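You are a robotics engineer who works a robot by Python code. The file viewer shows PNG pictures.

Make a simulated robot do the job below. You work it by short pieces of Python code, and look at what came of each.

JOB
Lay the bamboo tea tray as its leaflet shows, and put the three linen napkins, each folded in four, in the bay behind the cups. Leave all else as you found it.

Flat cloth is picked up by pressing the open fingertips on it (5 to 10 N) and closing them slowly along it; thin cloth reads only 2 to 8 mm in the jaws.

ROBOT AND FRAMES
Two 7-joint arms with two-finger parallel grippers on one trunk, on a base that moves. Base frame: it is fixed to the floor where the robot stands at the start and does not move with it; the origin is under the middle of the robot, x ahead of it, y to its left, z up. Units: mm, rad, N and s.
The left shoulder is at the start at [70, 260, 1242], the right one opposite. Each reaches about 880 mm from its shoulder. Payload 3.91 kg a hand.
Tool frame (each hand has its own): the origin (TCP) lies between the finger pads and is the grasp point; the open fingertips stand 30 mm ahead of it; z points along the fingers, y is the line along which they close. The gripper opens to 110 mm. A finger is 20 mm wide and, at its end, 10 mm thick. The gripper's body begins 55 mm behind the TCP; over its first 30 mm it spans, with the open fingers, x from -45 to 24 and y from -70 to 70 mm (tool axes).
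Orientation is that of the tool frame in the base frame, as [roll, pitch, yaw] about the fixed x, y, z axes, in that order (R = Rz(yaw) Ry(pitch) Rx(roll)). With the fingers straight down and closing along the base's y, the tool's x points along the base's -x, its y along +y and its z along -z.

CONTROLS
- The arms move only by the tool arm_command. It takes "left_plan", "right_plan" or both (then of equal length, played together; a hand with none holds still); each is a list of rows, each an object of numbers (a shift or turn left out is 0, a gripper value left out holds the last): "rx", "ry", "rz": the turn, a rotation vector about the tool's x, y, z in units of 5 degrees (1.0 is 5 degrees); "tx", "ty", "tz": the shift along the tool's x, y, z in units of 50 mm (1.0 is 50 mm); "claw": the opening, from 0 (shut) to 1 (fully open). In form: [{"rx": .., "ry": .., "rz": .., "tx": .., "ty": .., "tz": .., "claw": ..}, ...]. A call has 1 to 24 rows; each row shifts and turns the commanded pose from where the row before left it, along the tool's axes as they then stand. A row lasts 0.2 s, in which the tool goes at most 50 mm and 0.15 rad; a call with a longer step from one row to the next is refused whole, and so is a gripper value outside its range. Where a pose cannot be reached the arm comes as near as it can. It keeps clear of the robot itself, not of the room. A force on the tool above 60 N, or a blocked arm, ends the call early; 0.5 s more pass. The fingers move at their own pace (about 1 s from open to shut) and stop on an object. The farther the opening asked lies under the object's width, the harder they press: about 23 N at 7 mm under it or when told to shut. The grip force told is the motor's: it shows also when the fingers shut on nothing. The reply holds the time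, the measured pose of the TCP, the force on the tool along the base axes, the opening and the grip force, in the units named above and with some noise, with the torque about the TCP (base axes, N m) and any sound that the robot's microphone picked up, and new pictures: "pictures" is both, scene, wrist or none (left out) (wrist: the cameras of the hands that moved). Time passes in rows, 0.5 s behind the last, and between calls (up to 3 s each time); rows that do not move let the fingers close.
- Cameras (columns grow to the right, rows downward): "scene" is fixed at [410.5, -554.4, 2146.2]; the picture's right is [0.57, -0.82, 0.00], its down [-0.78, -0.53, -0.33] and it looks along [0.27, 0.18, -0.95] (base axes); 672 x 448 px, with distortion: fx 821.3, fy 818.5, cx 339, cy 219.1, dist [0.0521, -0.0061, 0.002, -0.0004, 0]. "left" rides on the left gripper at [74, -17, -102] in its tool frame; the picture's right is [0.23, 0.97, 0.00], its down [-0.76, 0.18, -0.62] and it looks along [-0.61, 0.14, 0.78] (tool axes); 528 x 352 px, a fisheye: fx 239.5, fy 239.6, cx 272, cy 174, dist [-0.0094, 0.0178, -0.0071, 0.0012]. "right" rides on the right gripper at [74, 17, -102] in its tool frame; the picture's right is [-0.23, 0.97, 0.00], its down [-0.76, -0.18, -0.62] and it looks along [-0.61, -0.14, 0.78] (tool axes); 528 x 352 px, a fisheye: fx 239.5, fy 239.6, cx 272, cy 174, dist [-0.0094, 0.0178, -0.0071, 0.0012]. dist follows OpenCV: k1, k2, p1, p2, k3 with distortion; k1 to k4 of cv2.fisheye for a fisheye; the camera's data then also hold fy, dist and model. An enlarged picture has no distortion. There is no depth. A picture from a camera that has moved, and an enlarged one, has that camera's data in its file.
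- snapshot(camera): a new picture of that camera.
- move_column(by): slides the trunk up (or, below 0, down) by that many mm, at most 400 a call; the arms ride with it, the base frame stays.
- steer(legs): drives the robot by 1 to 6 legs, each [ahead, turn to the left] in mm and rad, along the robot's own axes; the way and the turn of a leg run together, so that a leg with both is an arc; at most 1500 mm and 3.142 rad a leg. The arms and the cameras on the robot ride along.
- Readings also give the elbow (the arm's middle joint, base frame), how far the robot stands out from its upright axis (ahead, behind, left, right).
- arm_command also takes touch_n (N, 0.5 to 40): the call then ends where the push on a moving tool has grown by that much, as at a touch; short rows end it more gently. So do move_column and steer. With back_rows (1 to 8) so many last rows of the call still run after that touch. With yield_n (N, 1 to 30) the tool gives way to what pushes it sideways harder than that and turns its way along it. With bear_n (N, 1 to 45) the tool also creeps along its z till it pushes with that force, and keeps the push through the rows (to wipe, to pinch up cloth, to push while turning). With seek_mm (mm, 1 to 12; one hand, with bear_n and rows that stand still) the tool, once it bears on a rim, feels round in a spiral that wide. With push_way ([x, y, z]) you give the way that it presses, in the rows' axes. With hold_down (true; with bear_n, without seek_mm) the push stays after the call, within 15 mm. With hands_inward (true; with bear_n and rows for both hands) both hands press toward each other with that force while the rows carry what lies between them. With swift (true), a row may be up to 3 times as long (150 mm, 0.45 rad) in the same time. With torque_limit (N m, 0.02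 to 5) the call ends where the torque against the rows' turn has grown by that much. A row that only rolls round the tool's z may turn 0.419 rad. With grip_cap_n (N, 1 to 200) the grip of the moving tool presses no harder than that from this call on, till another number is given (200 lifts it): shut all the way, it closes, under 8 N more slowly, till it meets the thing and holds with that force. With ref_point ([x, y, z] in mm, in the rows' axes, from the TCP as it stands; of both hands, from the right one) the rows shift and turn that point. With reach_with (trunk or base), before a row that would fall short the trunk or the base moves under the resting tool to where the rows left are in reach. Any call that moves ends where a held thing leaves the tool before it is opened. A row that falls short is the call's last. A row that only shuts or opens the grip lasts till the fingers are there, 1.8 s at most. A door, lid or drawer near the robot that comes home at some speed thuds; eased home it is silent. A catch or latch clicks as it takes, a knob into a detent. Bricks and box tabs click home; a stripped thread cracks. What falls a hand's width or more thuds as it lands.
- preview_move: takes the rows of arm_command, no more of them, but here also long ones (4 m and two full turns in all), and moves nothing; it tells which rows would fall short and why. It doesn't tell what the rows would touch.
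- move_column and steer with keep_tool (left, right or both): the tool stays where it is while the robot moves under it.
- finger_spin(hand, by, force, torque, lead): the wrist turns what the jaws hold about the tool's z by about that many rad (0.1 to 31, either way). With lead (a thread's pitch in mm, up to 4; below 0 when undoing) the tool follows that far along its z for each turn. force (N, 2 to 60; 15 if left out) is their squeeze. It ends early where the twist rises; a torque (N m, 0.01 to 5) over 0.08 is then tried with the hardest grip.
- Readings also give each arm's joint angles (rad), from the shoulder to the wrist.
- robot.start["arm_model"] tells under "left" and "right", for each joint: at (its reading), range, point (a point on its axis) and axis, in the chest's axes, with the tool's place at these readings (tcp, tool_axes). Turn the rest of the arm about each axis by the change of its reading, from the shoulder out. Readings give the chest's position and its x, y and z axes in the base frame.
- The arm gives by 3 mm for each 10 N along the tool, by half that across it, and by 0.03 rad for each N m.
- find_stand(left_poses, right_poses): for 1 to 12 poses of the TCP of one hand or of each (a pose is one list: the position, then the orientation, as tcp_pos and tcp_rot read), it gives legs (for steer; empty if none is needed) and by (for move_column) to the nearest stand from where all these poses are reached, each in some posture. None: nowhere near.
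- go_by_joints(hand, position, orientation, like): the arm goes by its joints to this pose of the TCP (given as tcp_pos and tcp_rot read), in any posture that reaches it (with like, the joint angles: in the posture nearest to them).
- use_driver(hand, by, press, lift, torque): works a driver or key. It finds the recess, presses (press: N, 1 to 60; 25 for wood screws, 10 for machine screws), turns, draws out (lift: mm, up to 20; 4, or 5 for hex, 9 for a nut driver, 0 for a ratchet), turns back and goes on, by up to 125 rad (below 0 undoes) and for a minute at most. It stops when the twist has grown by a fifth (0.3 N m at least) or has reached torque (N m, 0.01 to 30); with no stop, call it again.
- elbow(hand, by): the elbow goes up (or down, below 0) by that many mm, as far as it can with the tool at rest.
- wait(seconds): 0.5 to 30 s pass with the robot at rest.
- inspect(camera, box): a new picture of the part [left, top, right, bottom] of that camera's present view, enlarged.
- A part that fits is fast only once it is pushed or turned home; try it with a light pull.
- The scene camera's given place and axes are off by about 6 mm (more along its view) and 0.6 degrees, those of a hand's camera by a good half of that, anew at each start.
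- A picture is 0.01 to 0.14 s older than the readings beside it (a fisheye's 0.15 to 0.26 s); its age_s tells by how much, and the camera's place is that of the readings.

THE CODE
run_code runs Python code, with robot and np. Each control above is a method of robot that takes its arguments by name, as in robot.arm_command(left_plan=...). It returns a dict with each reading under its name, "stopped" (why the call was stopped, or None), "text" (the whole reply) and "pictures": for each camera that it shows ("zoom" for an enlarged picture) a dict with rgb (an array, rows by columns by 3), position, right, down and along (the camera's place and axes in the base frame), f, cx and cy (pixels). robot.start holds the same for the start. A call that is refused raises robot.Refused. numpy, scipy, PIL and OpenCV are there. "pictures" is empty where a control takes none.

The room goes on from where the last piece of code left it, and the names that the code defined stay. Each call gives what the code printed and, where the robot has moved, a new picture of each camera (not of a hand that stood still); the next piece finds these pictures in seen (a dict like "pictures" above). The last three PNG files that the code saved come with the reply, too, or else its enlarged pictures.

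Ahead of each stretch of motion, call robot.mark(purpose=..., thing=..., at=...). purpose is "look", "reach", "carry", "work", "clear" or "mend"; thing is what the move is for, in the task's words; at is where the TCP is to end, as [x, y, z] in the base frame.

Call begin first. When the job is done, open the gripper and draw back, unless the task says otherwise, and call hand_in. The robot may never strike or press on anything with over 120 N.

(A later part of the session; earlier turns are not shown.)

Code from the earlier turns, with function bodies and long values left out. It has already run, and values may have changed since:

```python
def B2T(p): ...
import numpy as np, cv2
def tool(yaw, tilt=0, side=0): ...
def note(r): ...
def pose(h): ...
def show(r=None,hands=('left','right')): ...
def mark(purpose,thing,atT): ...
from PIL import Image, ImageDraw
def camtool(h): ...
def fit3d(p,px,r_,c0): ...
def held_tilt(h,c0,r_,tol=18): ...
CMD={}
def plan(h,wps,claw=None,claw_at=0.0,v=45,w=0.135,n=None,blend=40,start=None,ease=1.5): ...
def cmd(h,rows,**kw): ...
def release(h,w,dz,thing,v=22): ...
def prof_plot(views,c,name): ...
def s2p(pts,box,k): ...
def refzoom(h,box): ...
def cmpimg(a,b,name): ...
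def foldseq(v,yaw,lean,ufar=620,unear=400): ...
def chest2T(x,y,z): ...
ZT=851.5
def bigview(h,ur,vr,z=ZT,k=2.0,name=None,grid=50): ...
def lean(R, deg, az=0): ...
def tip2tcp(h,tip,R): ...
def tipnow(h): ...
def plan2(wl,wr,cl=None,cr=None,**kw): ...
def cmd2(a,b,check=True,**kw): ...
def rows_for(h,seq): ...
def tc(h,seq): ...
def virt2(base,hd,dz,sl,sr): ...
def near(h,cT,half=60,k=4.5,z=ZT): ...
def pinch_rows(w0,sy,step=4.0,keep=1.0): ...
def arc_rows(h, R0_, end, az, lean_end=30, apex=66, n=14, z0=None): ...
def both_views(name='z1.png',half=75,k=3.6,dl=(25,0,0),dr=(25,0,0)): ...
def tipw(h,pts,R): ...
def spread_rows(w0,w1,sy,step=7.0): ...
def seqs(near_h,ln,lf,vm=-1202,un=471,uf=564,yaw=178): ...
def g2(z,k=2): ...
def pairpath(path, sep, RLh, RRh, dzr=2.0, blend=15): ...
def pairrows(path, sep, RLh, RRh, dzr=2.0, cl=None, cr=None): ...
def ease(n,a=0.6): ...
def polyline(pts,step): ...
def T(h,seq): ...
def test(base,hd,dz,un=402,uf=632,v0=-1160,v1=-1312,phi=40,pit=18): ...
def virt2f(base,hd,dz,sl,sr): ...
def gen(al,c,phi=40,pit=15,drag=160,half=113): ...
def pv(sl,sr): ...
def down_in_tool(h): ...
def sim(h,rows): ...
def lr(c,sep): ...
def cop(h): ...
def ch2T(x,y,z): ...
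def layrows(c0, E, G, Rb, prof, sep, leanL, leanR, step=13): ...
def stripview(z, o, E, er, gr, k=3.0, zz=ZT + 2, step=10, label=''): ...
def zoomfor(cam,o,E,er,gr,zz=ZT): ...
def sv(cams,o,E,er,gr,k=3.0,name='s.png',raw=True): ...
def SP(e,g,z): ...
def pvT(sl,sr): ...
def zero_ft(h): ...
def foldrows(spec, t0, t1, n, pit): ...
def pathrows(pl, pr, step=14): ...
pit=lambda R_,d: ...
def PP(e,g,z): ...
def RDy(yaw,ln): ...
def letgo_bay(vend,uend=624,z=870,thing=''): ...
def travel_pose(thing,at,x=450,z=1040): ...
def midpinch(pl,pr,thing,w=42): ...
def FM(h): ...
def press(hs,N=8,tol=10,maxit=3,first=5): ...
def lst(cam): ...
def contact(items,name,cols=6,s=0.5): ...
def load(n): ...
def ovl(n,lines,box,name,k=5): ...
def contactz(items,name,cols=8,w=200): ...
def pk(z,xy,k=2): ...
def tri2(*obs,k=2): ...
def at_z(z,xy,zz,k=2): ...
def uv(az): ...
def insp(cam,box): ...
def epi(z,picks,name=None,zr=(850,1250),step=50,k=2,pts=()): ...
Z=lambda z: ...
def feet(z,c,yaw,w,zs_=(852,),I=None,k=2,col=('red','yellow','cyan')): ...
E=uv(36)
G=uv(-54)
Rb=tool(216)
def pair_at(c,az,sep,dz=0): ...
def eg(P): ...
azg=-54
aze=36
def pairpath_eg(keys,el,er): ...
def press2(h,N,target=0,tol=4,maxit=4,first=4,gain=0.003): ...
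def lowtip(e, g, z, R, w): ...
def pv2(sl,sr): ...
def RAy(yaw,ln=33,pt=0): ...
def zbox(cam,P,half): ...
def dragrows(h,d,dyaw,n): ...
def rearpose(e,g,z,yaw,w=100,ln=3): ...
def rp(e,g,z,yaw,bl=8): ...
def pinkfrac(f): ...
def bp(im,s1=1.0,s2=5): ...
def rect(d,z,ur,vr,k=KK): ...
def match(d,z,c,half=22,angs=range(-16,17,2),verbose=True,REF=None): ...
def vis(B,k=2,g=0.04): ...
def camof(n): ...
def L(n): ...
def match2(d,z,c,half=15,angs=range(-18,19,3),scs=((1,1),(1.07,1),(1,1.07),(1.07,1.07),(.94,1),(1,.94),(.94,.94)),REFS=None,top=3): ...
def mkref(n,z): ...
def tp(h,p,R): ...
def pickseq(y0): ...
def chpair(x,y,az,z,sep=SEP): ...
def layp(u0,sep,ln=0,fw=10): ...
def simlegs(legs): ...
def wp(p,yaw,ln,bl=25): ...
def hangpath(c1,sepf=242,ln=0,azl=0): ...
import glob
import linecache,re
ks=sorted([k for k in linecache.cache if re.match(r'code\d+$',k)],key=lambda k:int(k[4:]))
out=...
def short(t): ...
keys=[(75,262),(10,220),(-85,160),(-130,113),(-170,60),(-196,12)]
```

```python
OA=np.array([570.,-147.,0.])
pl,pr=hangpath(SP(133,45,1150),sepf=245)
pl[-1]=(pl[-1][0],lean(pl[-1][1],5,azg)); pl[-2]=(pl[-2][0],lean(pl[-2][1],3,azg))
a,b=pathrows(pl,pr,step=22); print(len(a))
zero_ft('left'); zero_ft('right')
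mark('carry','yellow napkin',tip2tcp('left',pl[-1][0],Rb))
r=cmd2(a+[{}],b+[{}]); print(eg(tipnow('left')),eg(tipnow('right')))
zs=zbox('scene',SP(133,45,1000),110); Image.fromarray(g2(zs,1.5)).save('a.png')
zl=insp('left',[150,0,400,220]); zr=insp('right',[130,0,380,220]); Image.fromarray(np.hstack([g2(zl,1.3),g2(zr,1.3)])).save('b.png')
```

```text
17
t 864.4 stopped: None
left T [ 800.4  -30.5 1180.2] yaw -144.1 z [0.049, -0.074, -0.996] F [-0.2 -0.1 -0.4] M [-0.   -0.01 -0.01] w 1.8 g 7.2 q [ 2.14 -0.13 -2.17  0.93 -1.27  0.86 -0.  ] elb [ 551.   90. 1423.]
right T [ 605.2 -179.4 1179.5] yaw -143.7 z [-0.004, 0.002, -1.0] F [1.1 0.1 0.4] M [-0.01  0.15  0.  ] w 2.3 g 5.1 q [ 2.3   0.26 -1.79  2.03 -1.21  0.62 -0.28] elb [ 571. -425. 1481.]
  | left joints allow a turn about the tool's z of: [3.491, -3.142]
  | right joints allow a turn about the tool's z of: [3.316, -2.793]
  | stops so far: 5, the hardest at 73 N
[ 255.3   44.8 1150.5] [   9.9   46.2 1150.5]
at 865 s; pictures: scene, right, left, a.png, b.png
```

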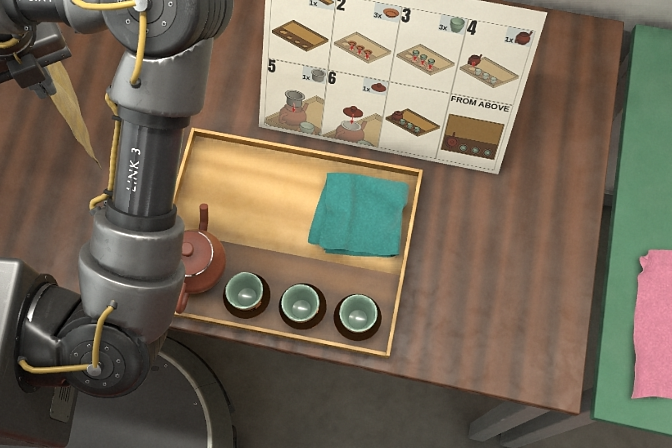

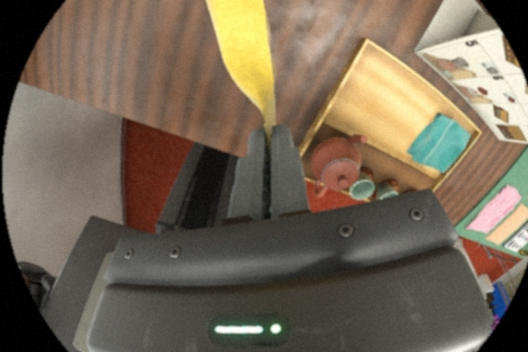

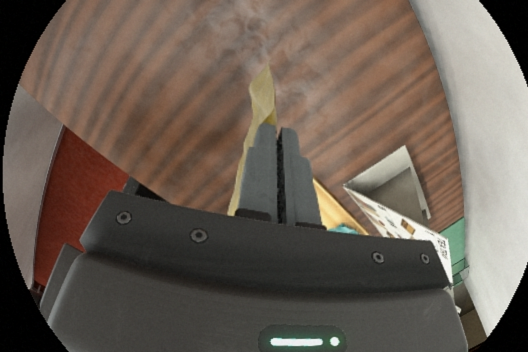

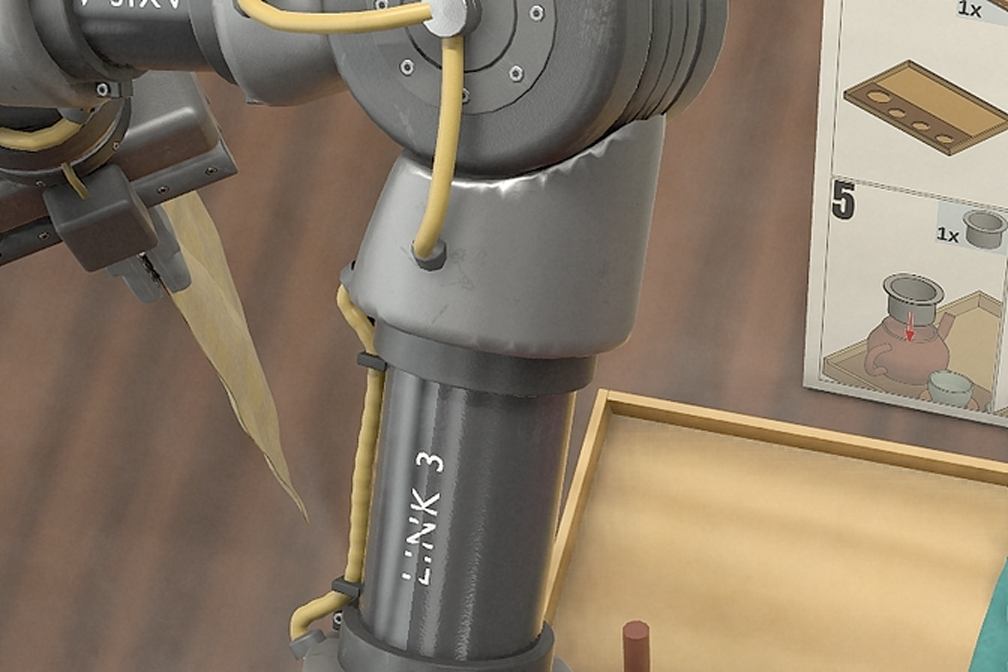

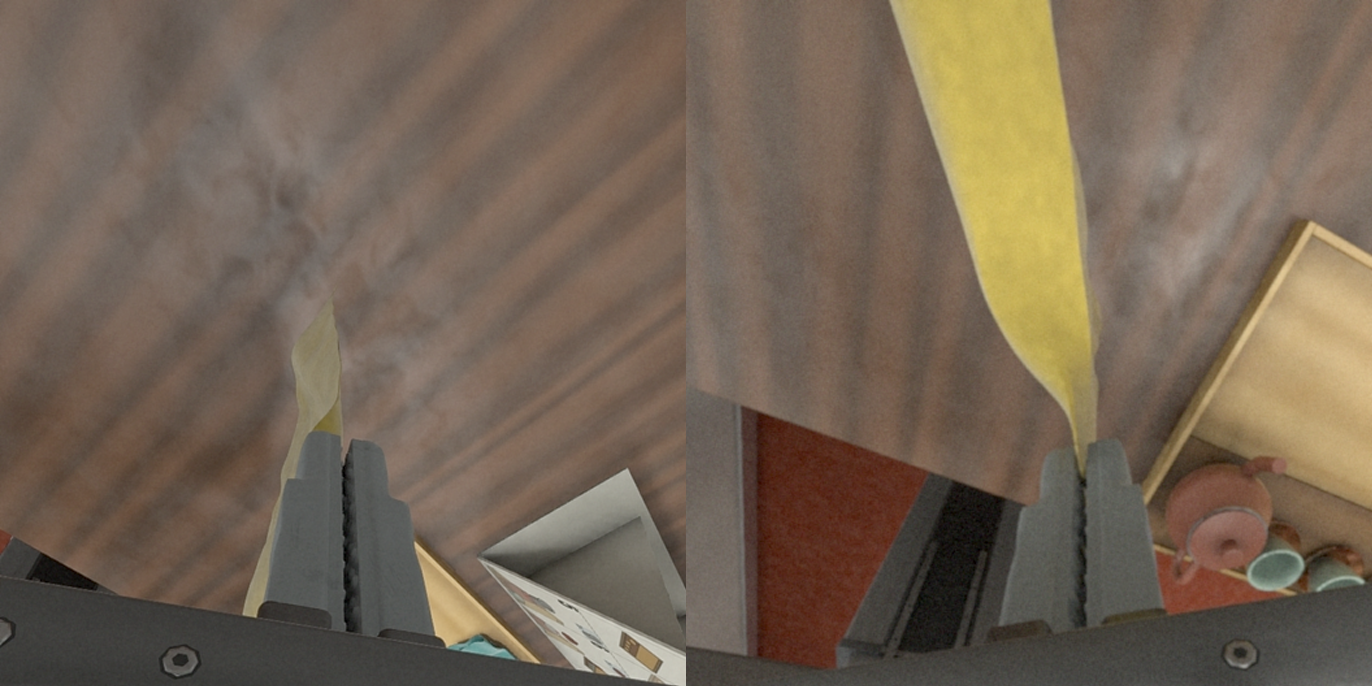

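```python
tl=tipnow('left'); Rl_=pose('left')[1]
F0l=FM('left')[0]@E; F0r=FM('right')[0]@E
rows=rows_for('left',[(tl+E*x,Rl_) for x in np.arange(2,14.1,2)])
mark('work','yellow napkin',tip2tcp('left',tl+14*E,Rl_)); r=note(robot.arm_command(left_plan=rows+[{},{}],touch_n=1.2)); show(r)
print(eg(tipnow('left')),eg(tipnow('right')),FM('left')[0]@E-F0l,FM('right')[0]@E-F0r)
zs=zbox('scene',SP(133,45,1000),110); Image.fromarray(g2(zs,1.5)).save('a.png')
zl=insp('left',[150,0,400,220]); zr=insp('right',[130,0,380,220]); Image.fromarray(np.hstack([g2(zl,1.3),g2(zr,1.3)])).save('b.png')
```

```text
t 867.4 stopped: stopped in row 9 (left hand): the force on the tool changed by as much as was asked; the commanded pose now lies on the row's line, as far along as the tool got
left T [ 811.6  -23.5 1179.3] yaw -144.1 z [0.048, -0.075, -0.996] F [-0.8 -0.5 -0.8] M [-0.07  0.03 -0.02] w 1.8 g 7.7 q [ 2.13 -0.16 -2.25  0.85 -1.25  0.92 -0.05] elb [ 554.   81. 1416.]
right T [ 605.8 -179.4 1179.2] yaw -143.7 z [-0.004, 0.002, -1.0] F [ 1.6  0.7 -0.1] M [ 0.01  0.09 -0.01] w 2.3 g 4.5 q [ 2.3   0.26 -1.79  2.03 -1.21  0.62 -0.28] elb [ 573. -424. 1481.]
  | left joints allow a turn about the tool's z of: [3.316, -3.142]
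  | stops so far: 5, the hardest at 73 N
  | stopped in row 9 (left hand): the force on the tool changed by as much as was asked; the commanded pose now lies on the row's line, as far along as the tool got
[ 268.5   45.7 1149.6] [  10.3   46.5 1150.2] -0.7200617825025147 0.7904019047532292
at 867 s; pictures: scene, left, a.png, b.png
```

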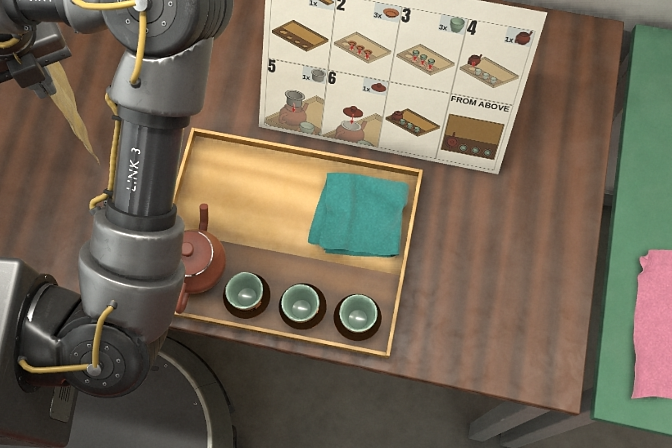

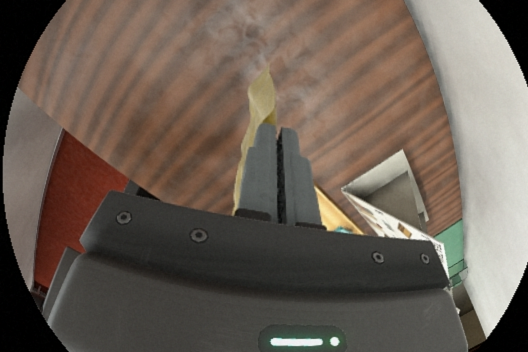

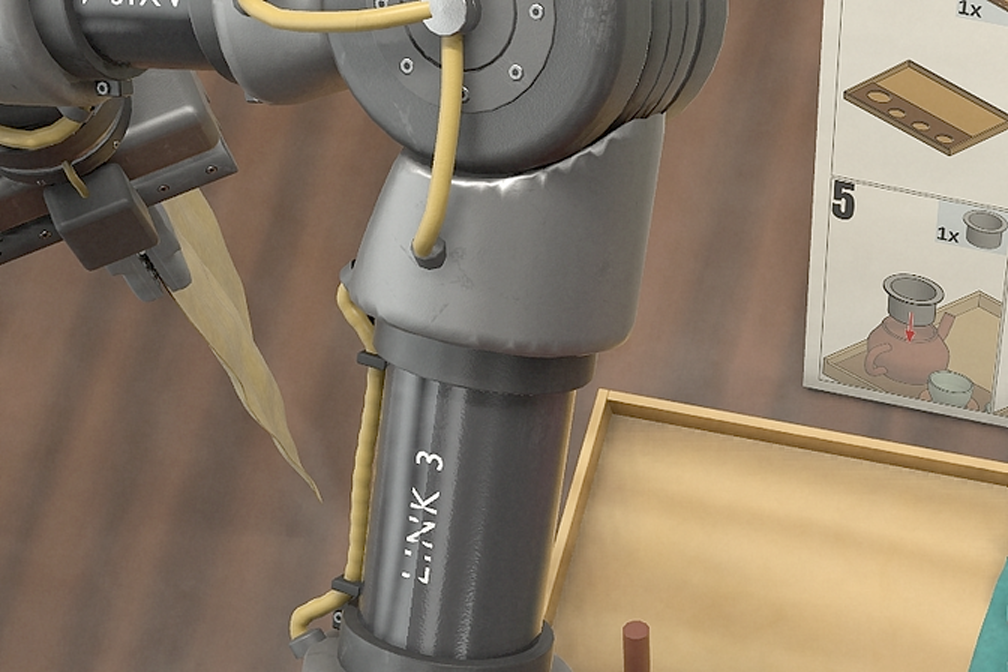

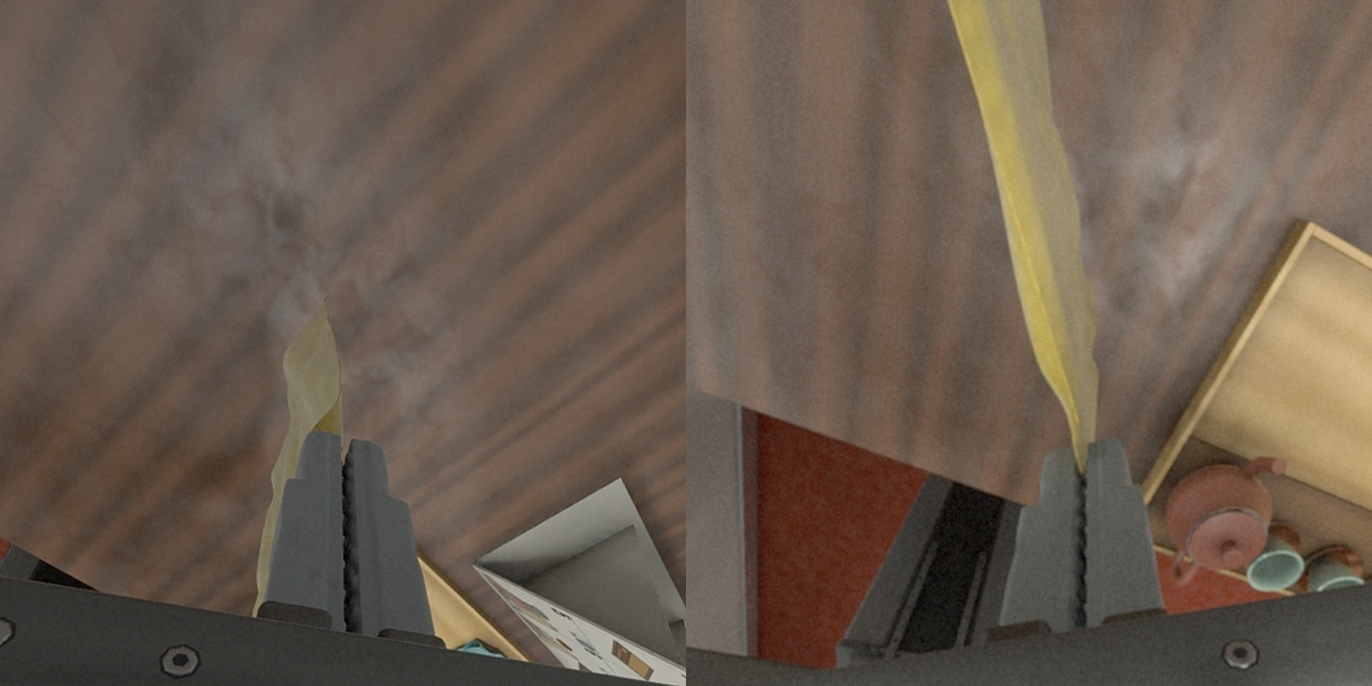

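```python
zr=insp('right',[200,40,320,160]); Image.fromarray(g2(zr,2)).save('a.png')
zr2=insp('right',[190,0,290,100]); Image.fromarray(g2(zr2,2)).save('b.png')
zs=insp('scene',[20,40,130,170]); Image.fromarray(g2(zs,2)).save('c.png')
```

```text
at 867 s; pictures: a.png, b.png, c.png
```

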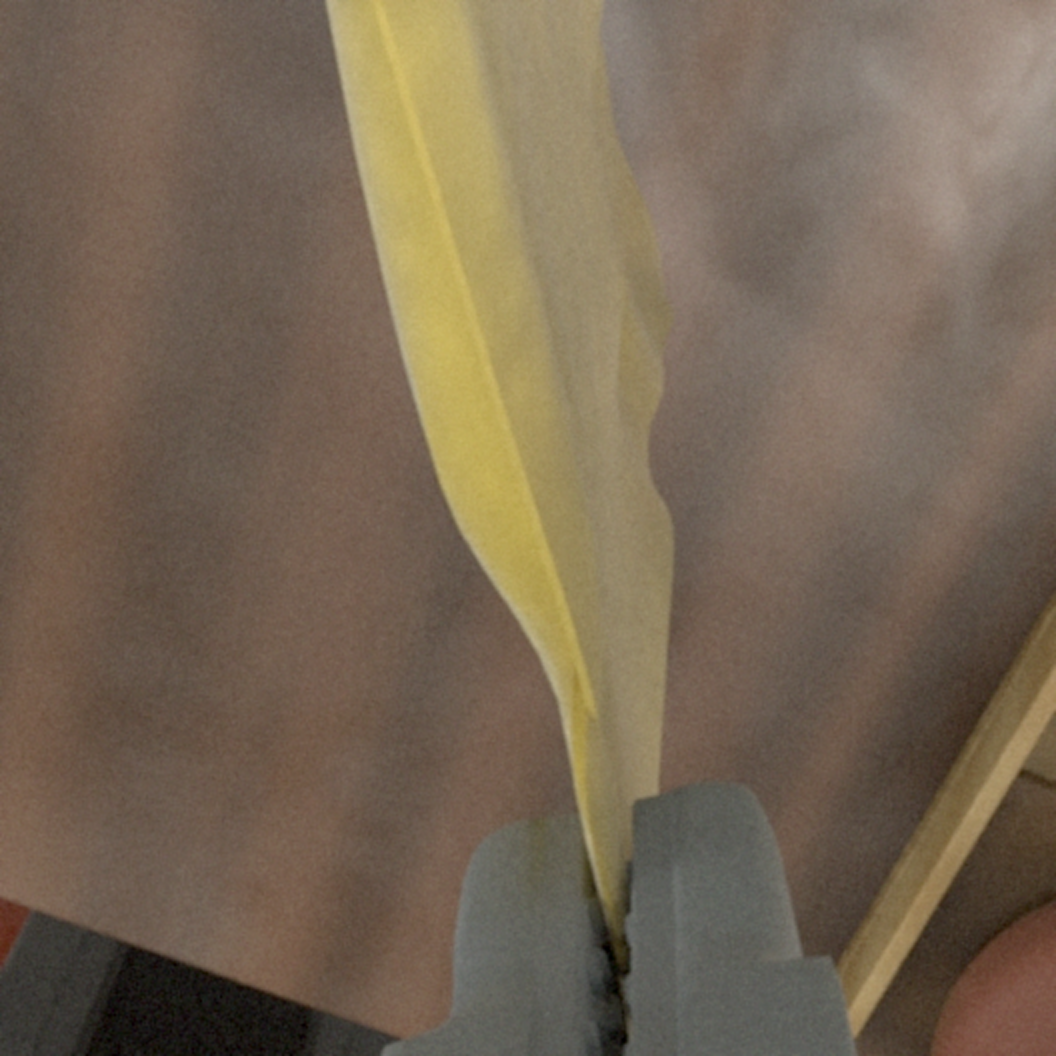

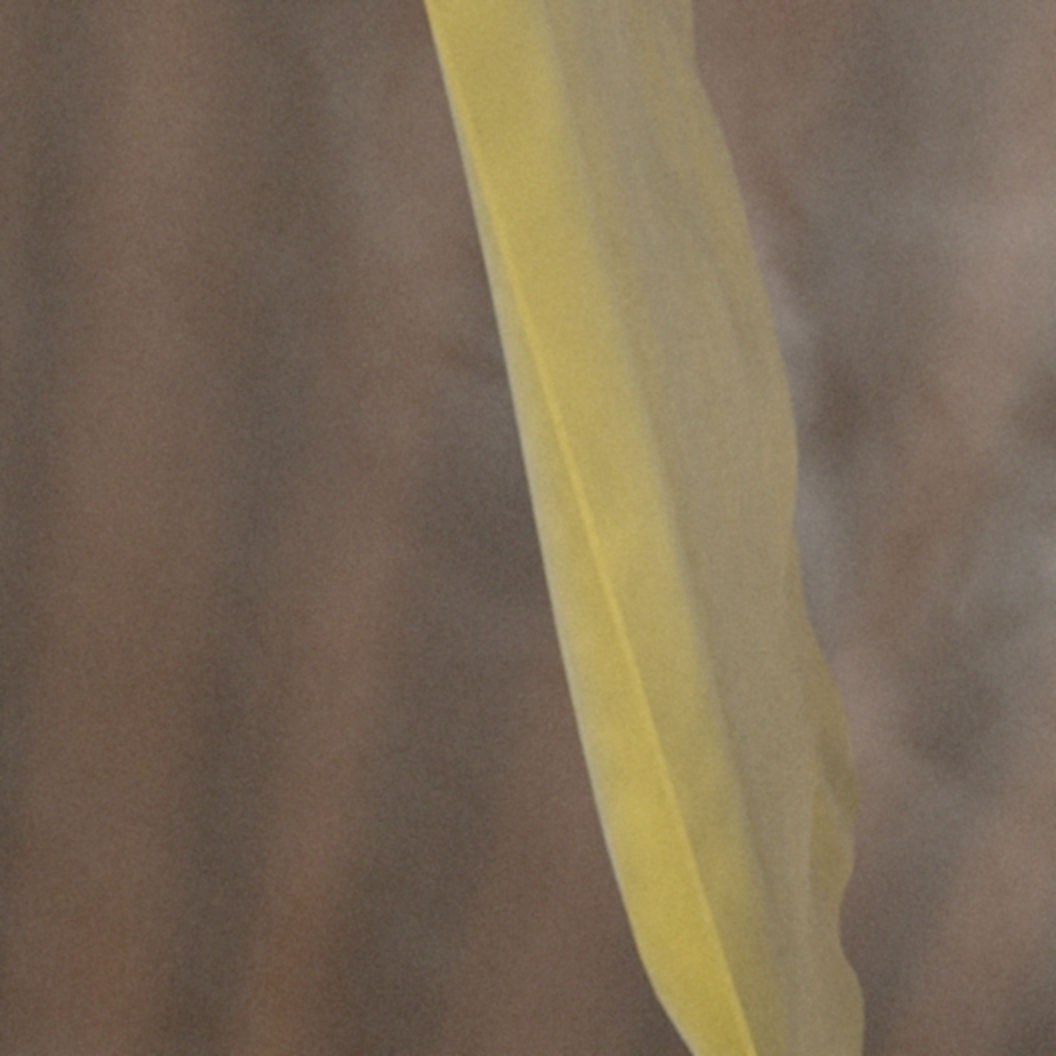

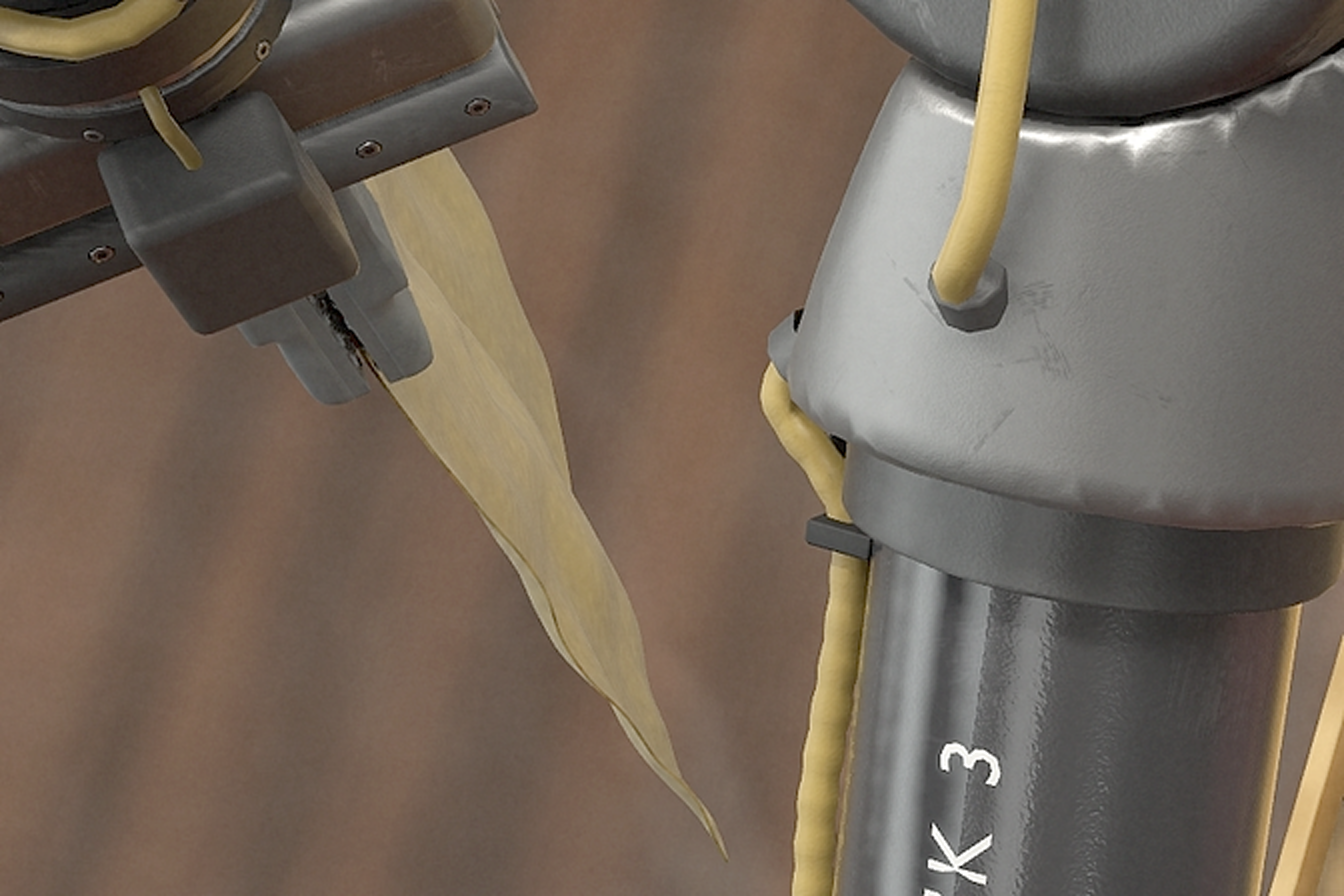

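```python
for h in (860,870,880,890,900,910,920): print(eg(at_z(zs,(726,860),h)))
zl=insp('left',[220,40,320,140]); Image.fromarray(g2(zl,2)).save('a.png')
```

```text
[ 25.7  45.9 860. ]
[ 20.5  47.  870. ]
[ 15.4  48.  880. ]
[ 10.2  49.1 890. ]
[  5.   50.1 900. ]
[ -0.2  51.1 910. ]
[ -5.4  52.2 920. ]
at 867 s; pictures: a.png
```

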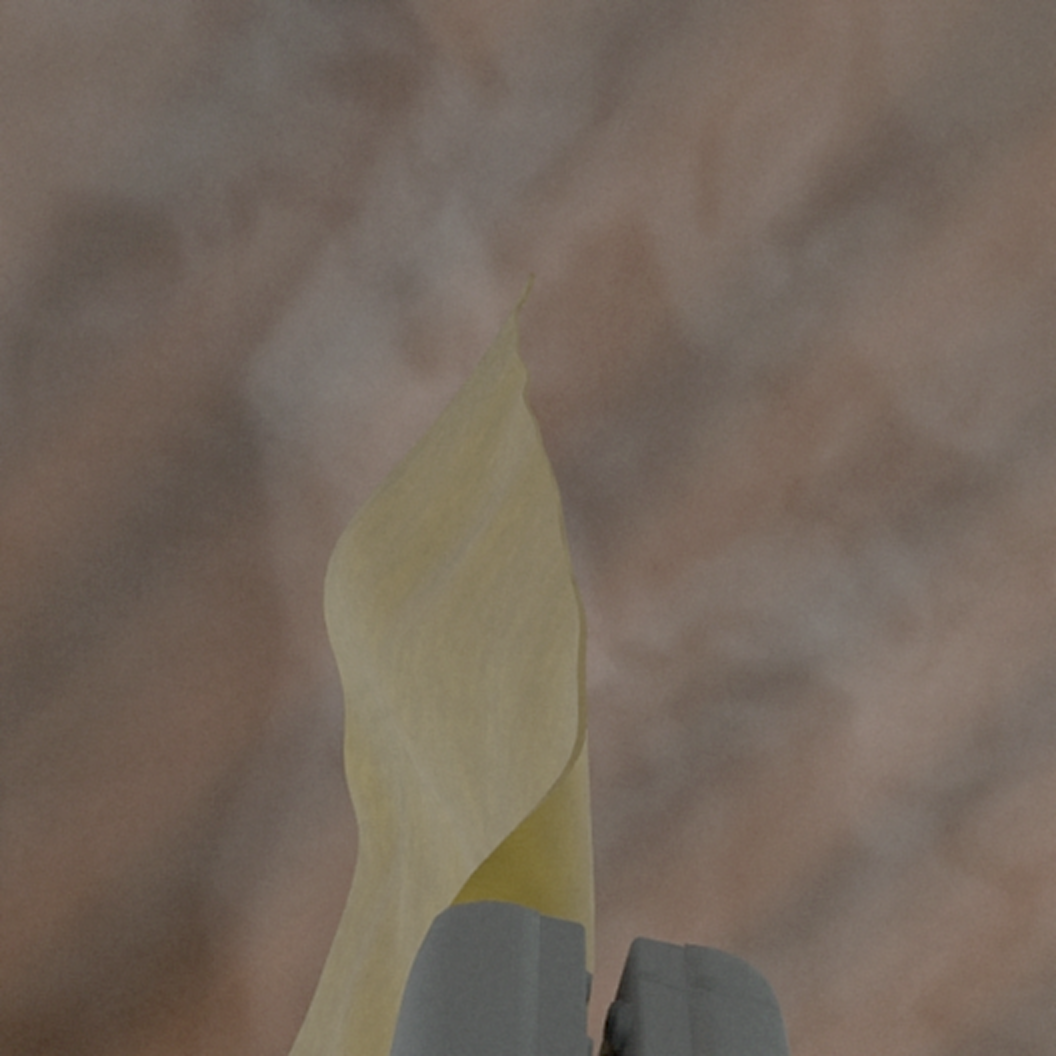

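```python
el,er=267.5,10.3
keys=[(78,282),(60,252),(10,210),(-80,153),(-128,108),(-168,58),(-196,12)]
ll=[10,10,6,0,-4,-8,-12]; lr_=[0,0,0,3,6,9,12]
pl=[(tipnow('left'),pose('left')[1])]+[(SP(el,g,ZT+h),lean(Rb,ll[i],azg)) for i,(g,h) in enumerate(keys)]
pr=[(tipnow('right'),pose('right')[1])]+[(SP(er,g,ZT+h),lean(Rb,lr_[i],azg+180)) for i,(g,h) in enumerate(keys)]
a,b=pathrows(pl,pr,step=18.5); print(len(a))
mark('work','yellow napkin',tip2tcp('right',pr[-1][0],pr[-1][1])); r=cmd2(a,b); print(eg(tipnow('left')),eg(tipnow('right')))
zz=sv(['left','right','scene'],OA,E,(-30,320),(-250,110),k=1.7,raw=True)
```

```text
24
t 872.9 stopped: None
left T [673.2 164.2 893.1] yaw -143.9 z [-0.124, 0.171, -0.977] F [-0.7  0.2 -0.5] M [-0.07 -0.02 -0.02] w 1.8 g 7.6 q [ 1.74  0.34 -2.21  1.61 -1.19  0.18  0.18] elb [ 572.  269. 1278.]
right T [466.5  11.9 891.6] yaw -143.9 z [-0.116, 0.168, -0.979] F [ 0.5  0.1 -0.1] M [ 0.02  0.01 -0.01] w 2.3 g 5.4 q [ 1.64 -0.3  -1.97  1.86 -0.94 -0.07  0.05] elb [ 616. -210. 1250.]
  | left joints allow a turn about the tool's z of: [3.316, -2.793]
  | right joints allow a turn about the tool's z of: [2.967, -3.142]
  | stops so far: 5, the hardest at 73 N
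[ 267.  -196.5  863.9] [  10.4 -196.1  863.2]
at 873 s; pictures: scene, right, left, s.png
```

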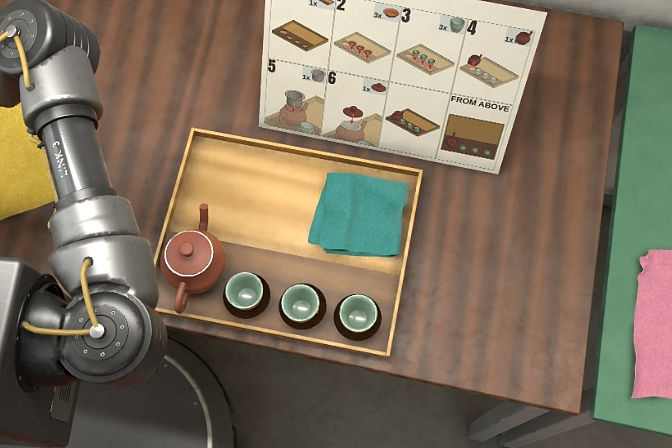

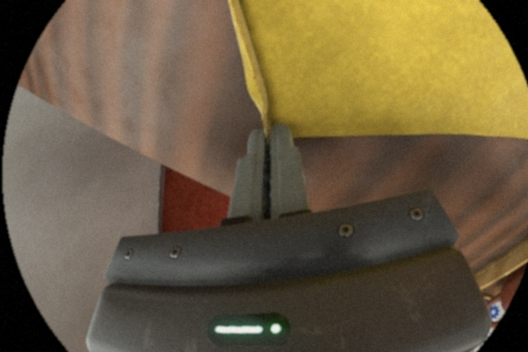

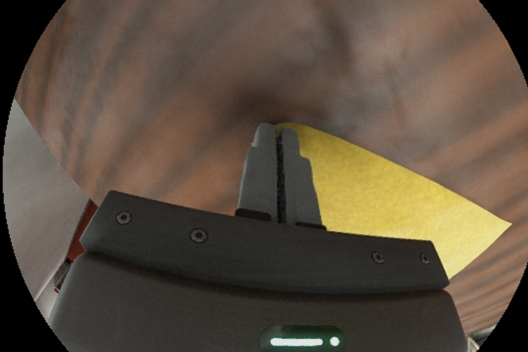

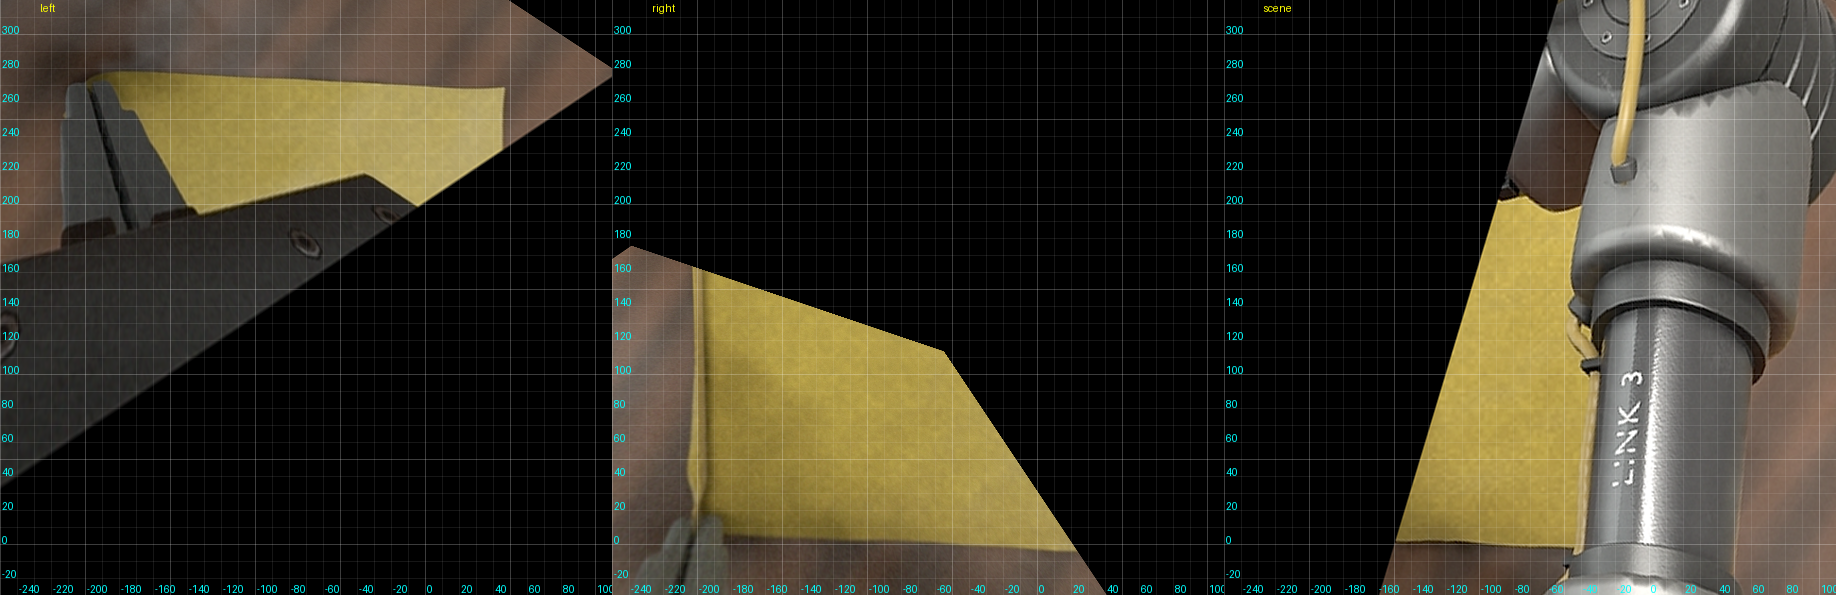

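```python
def sweepseq(h,e,gs,ws,zs_,lns,yaw=216):
    # the +g finger's pad face goes along gs; its lowest point at zs_
    seq=[]
    for g,w,z,ln in zip(gs,ws,zs_,lns):
        R=lean(tool(yaw),ln,azg+180); y=B2T(R[:,1])
        low=min(0,(7*y)[2])
        seq.append((SP(e,g,z-low)-y*w/2,R))
    return seq
for lnr in (12,18,24):
    sr=sweepseq('right',10.5,[-196,-198,-206,-218,-230,-238,-240],[2,10,18,18,16,14,14],[859,856,855,854.5,854.5,857,875],[12]+[lnr]*6)
    sl=sweepseq('left',266,[-196,-198,-206,-218,-230,-238,-240],[2,10,18,18,16,14,14],[859,856,855,854.5,854.5,857,875],[12,10,8,6,6,6,6])
    print(lnr,short(pv2(sl,sr)))
zl=zbox('left',SP(262,-196,858),45); zr=zbox('right',SP(25,-196,862),55); Image.fromarray(np.hstack([g2(zl,1.5),g2(zr,1.5)])).save('a.png')
```

```text
12 OK
18 OK
24 OK
at 873 s; pictures: scene, a.png
```

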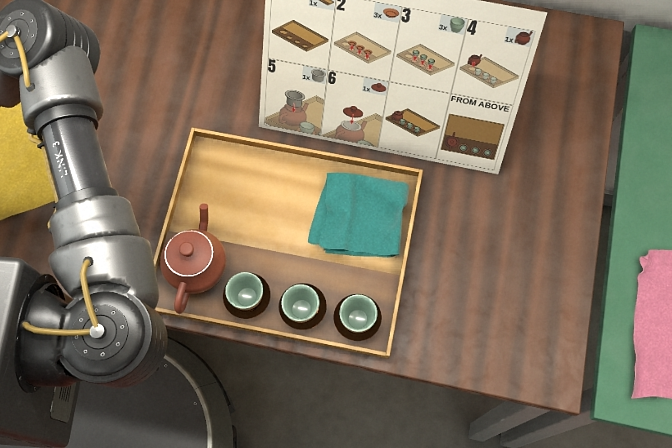

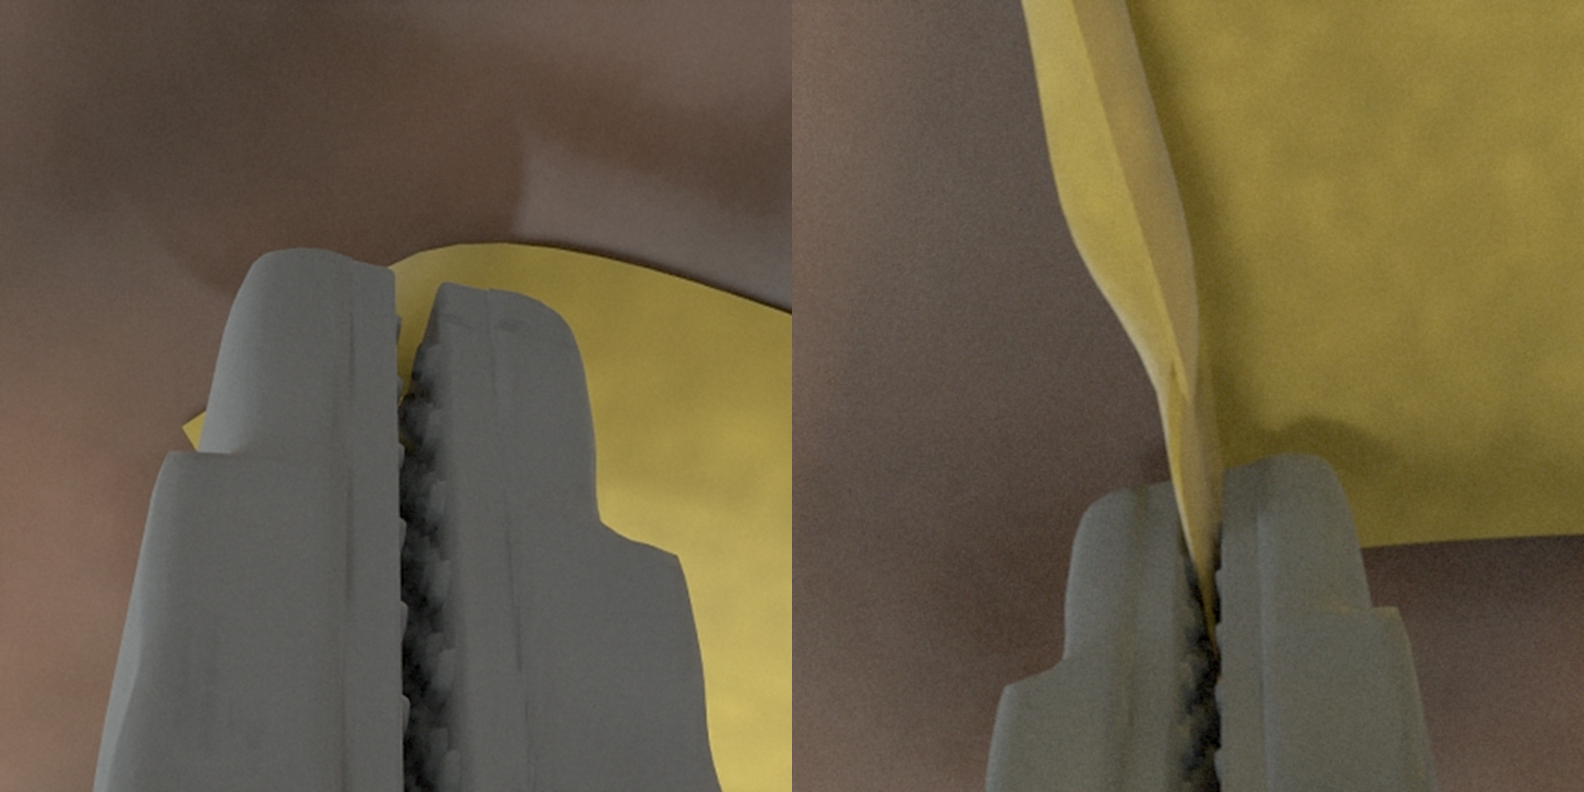

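```python
ws=[2,12,24,24]
sr=sweepseq('right',10.5,[-197,-197,-197,-197],ws,[859,857,855.5,855.5],[12]*4)
sl=sweepseq('left',266,[-197,-197,-197,-197],ws,[859,857,855.5,855.5],[12,10,8,8])
a=rows_for('left',sl); b=rows_for('right',sr)
for x in (a,b): x[0]['claw']=12/110; x[1]['claw']=24/110
mark('clear','yellow napkin',tip2tcp('right',SP(10.5,-245,880),sr[-1][1]))
r=cmd2(a,b); CMD.clear()
zl=zbox('left',SP(262,-200,858),55); zr=zbox('right',SP(25,-200,862),65); Image.fromarray(np.hstack([g2(zl,1.5),g2(zr,1.5)])).save('a.png')
```

```text
t 874.2 stopped: None
left T [664.  175.2 887.7] yaw -144.0 z [-0.078, 0.112, -0.991] F [-0.   0.4 -0.4] M [-0.07  0.02 -0.02] w 23.8 g 0.1 q [ 1.73  0.43 -2.2   1.7  -1.13  0.1   0.18] elb [ 557.  300. 1276.]
right T [459.2  22.5 887.6] yaw -144.0 z [-0.126, 0.168, -0.978] F [0.3 0.3 0.1] M [-0.04  0.06  0.  ] w 24.3 g 0.1 q [ 1.61 -0.33 -1.96  1.83 -0.96 -0.07  0.04] elb [ 612. -202. 1240.]
  | left joints allow a turn about the tool's z of: [3.316, -2.793]
  | right joints allow a turn about the tool's z of: [2.967, -3.142]
  | stops so far: 5, the hardest at 73 N
at 874 s; pictures: scene, right, left, a.png
```

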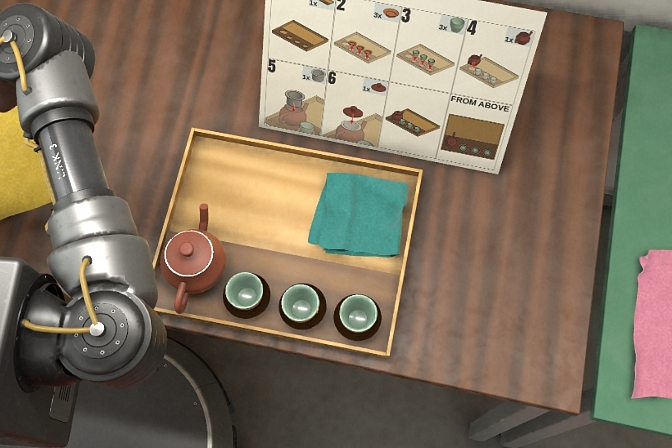

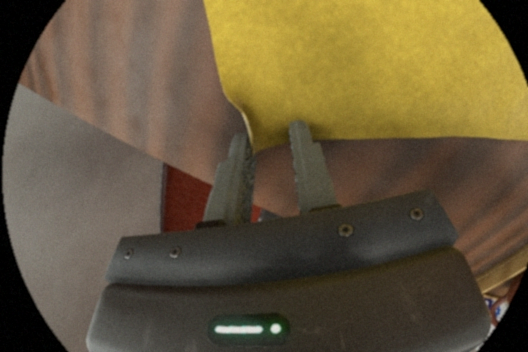

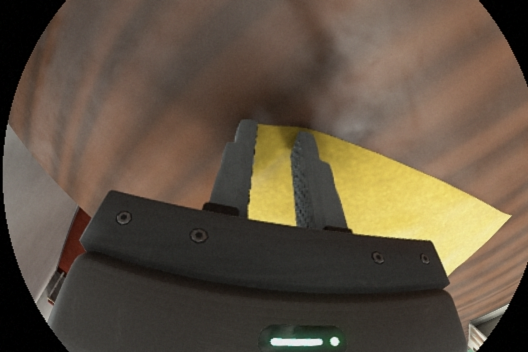

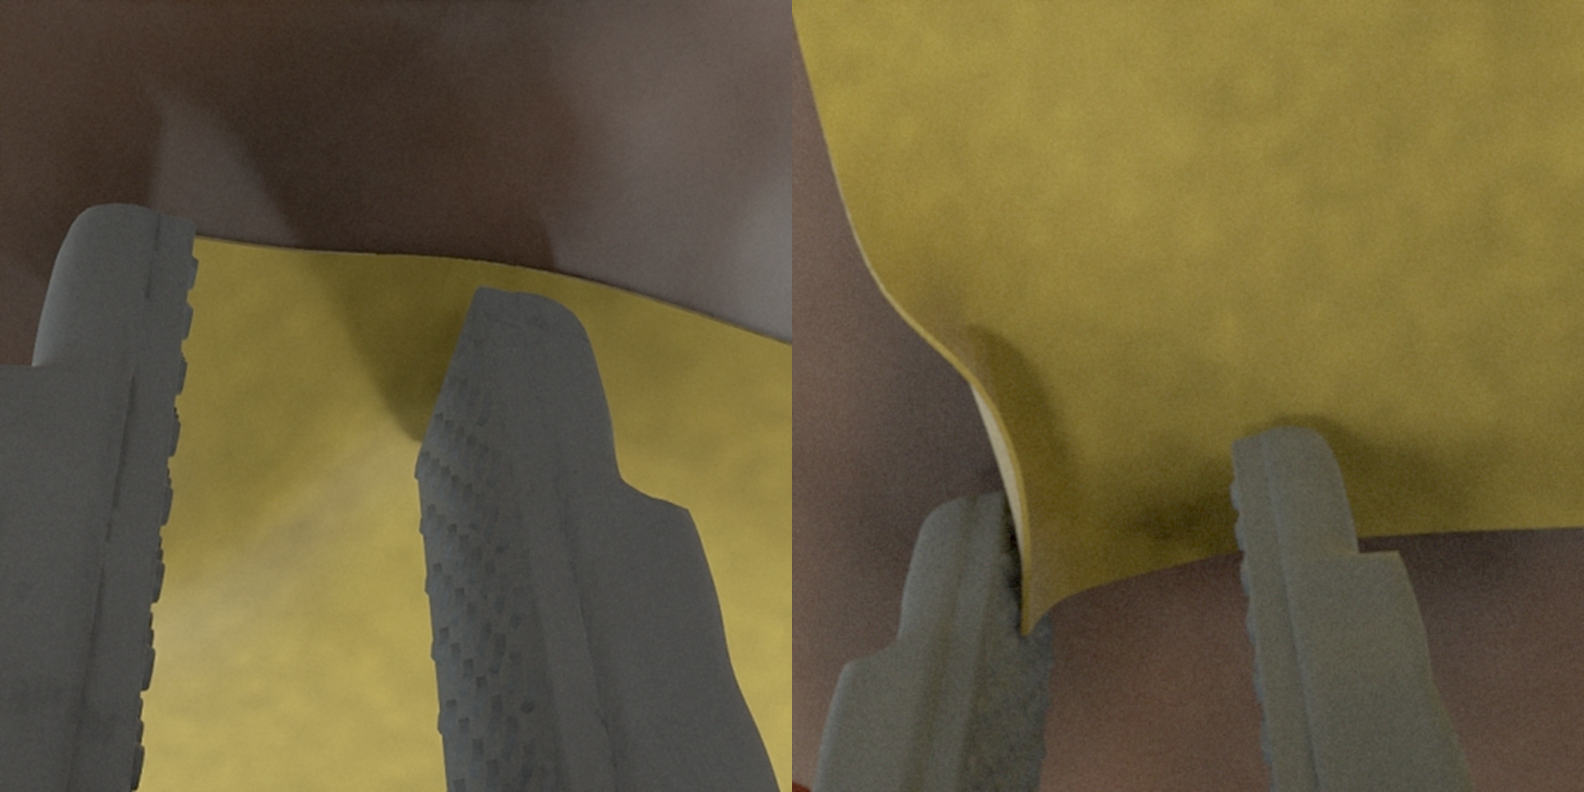

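```python
tl=tipnow('left'); tr=tipnow('right'); Rl_=pose('left')[1]; Rr_=pose('right')[1]
Rp=tool(213.7)
wl=[(tip2tcp('left',tl+Z(22)-6*G,Rl_),Rl_,14),(tip2tcp('left',SP(263,-150,897),Rp),Rp,30),(tip2tcp('left',SP(263,-96,888),Rp),Rp)]
wr=[(tip2tcp('right',tr+Z(18)-12*G,Rr_),Rr_,12),(tip2tcp('right',SP(10,-170,897),lean(Rp,6,azg+180)),lean(Rp,6,azg+180),25),(tip2tcp('right',SP(11,-106,888),Rp),Rp)]
a,b=plan2(wl,wr,cl=40,cr=40,v=24); print(len(a))
mark('reach','yellow napkin',tip2tcp('right',SP(11,-106,852),Rp)); r=cmd2(a,b)
zz=sv(['left','right'],OA,E,(-30,320),(-270,80),k=2.4,raw=True)
```

```text
8
t 876.3 stopped: None
left T [725.7  85.4 917.5] yaw -146.3 z [-0.002, -0.004, -1.0] F [-0.1  0.4 -0.7] M [-0.07 -0.01 -0.02] w 39.8 g 0.0 q [ 1.74  0.27 -2.11  1.52 -1.08  0.19  0.15] elb [ 580.  245. 1284.]
right T [517.1 -56.1 917.4] yaw -146.4 z [-0.005, 0.004, -1.0] F [ 0.7 -0.2 -0.7] M [ 0.03  0.1  -0.01] w 40.3 g 0.0 q [ 1.74 -0.22 -1.96  1.95 -1.11  0.    0.1 ] elb [ 626. -237. 1287.]
  | left joints allow a turn about the tool's z of: [3.316, -2.967]
  | right joints allow a turn about the tool's z of: [2.967, -3.142]
  | stops so far: 5, the hardest at 73 N
at 876 s; pictures: scene, right, left, s.png, raw.png
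```

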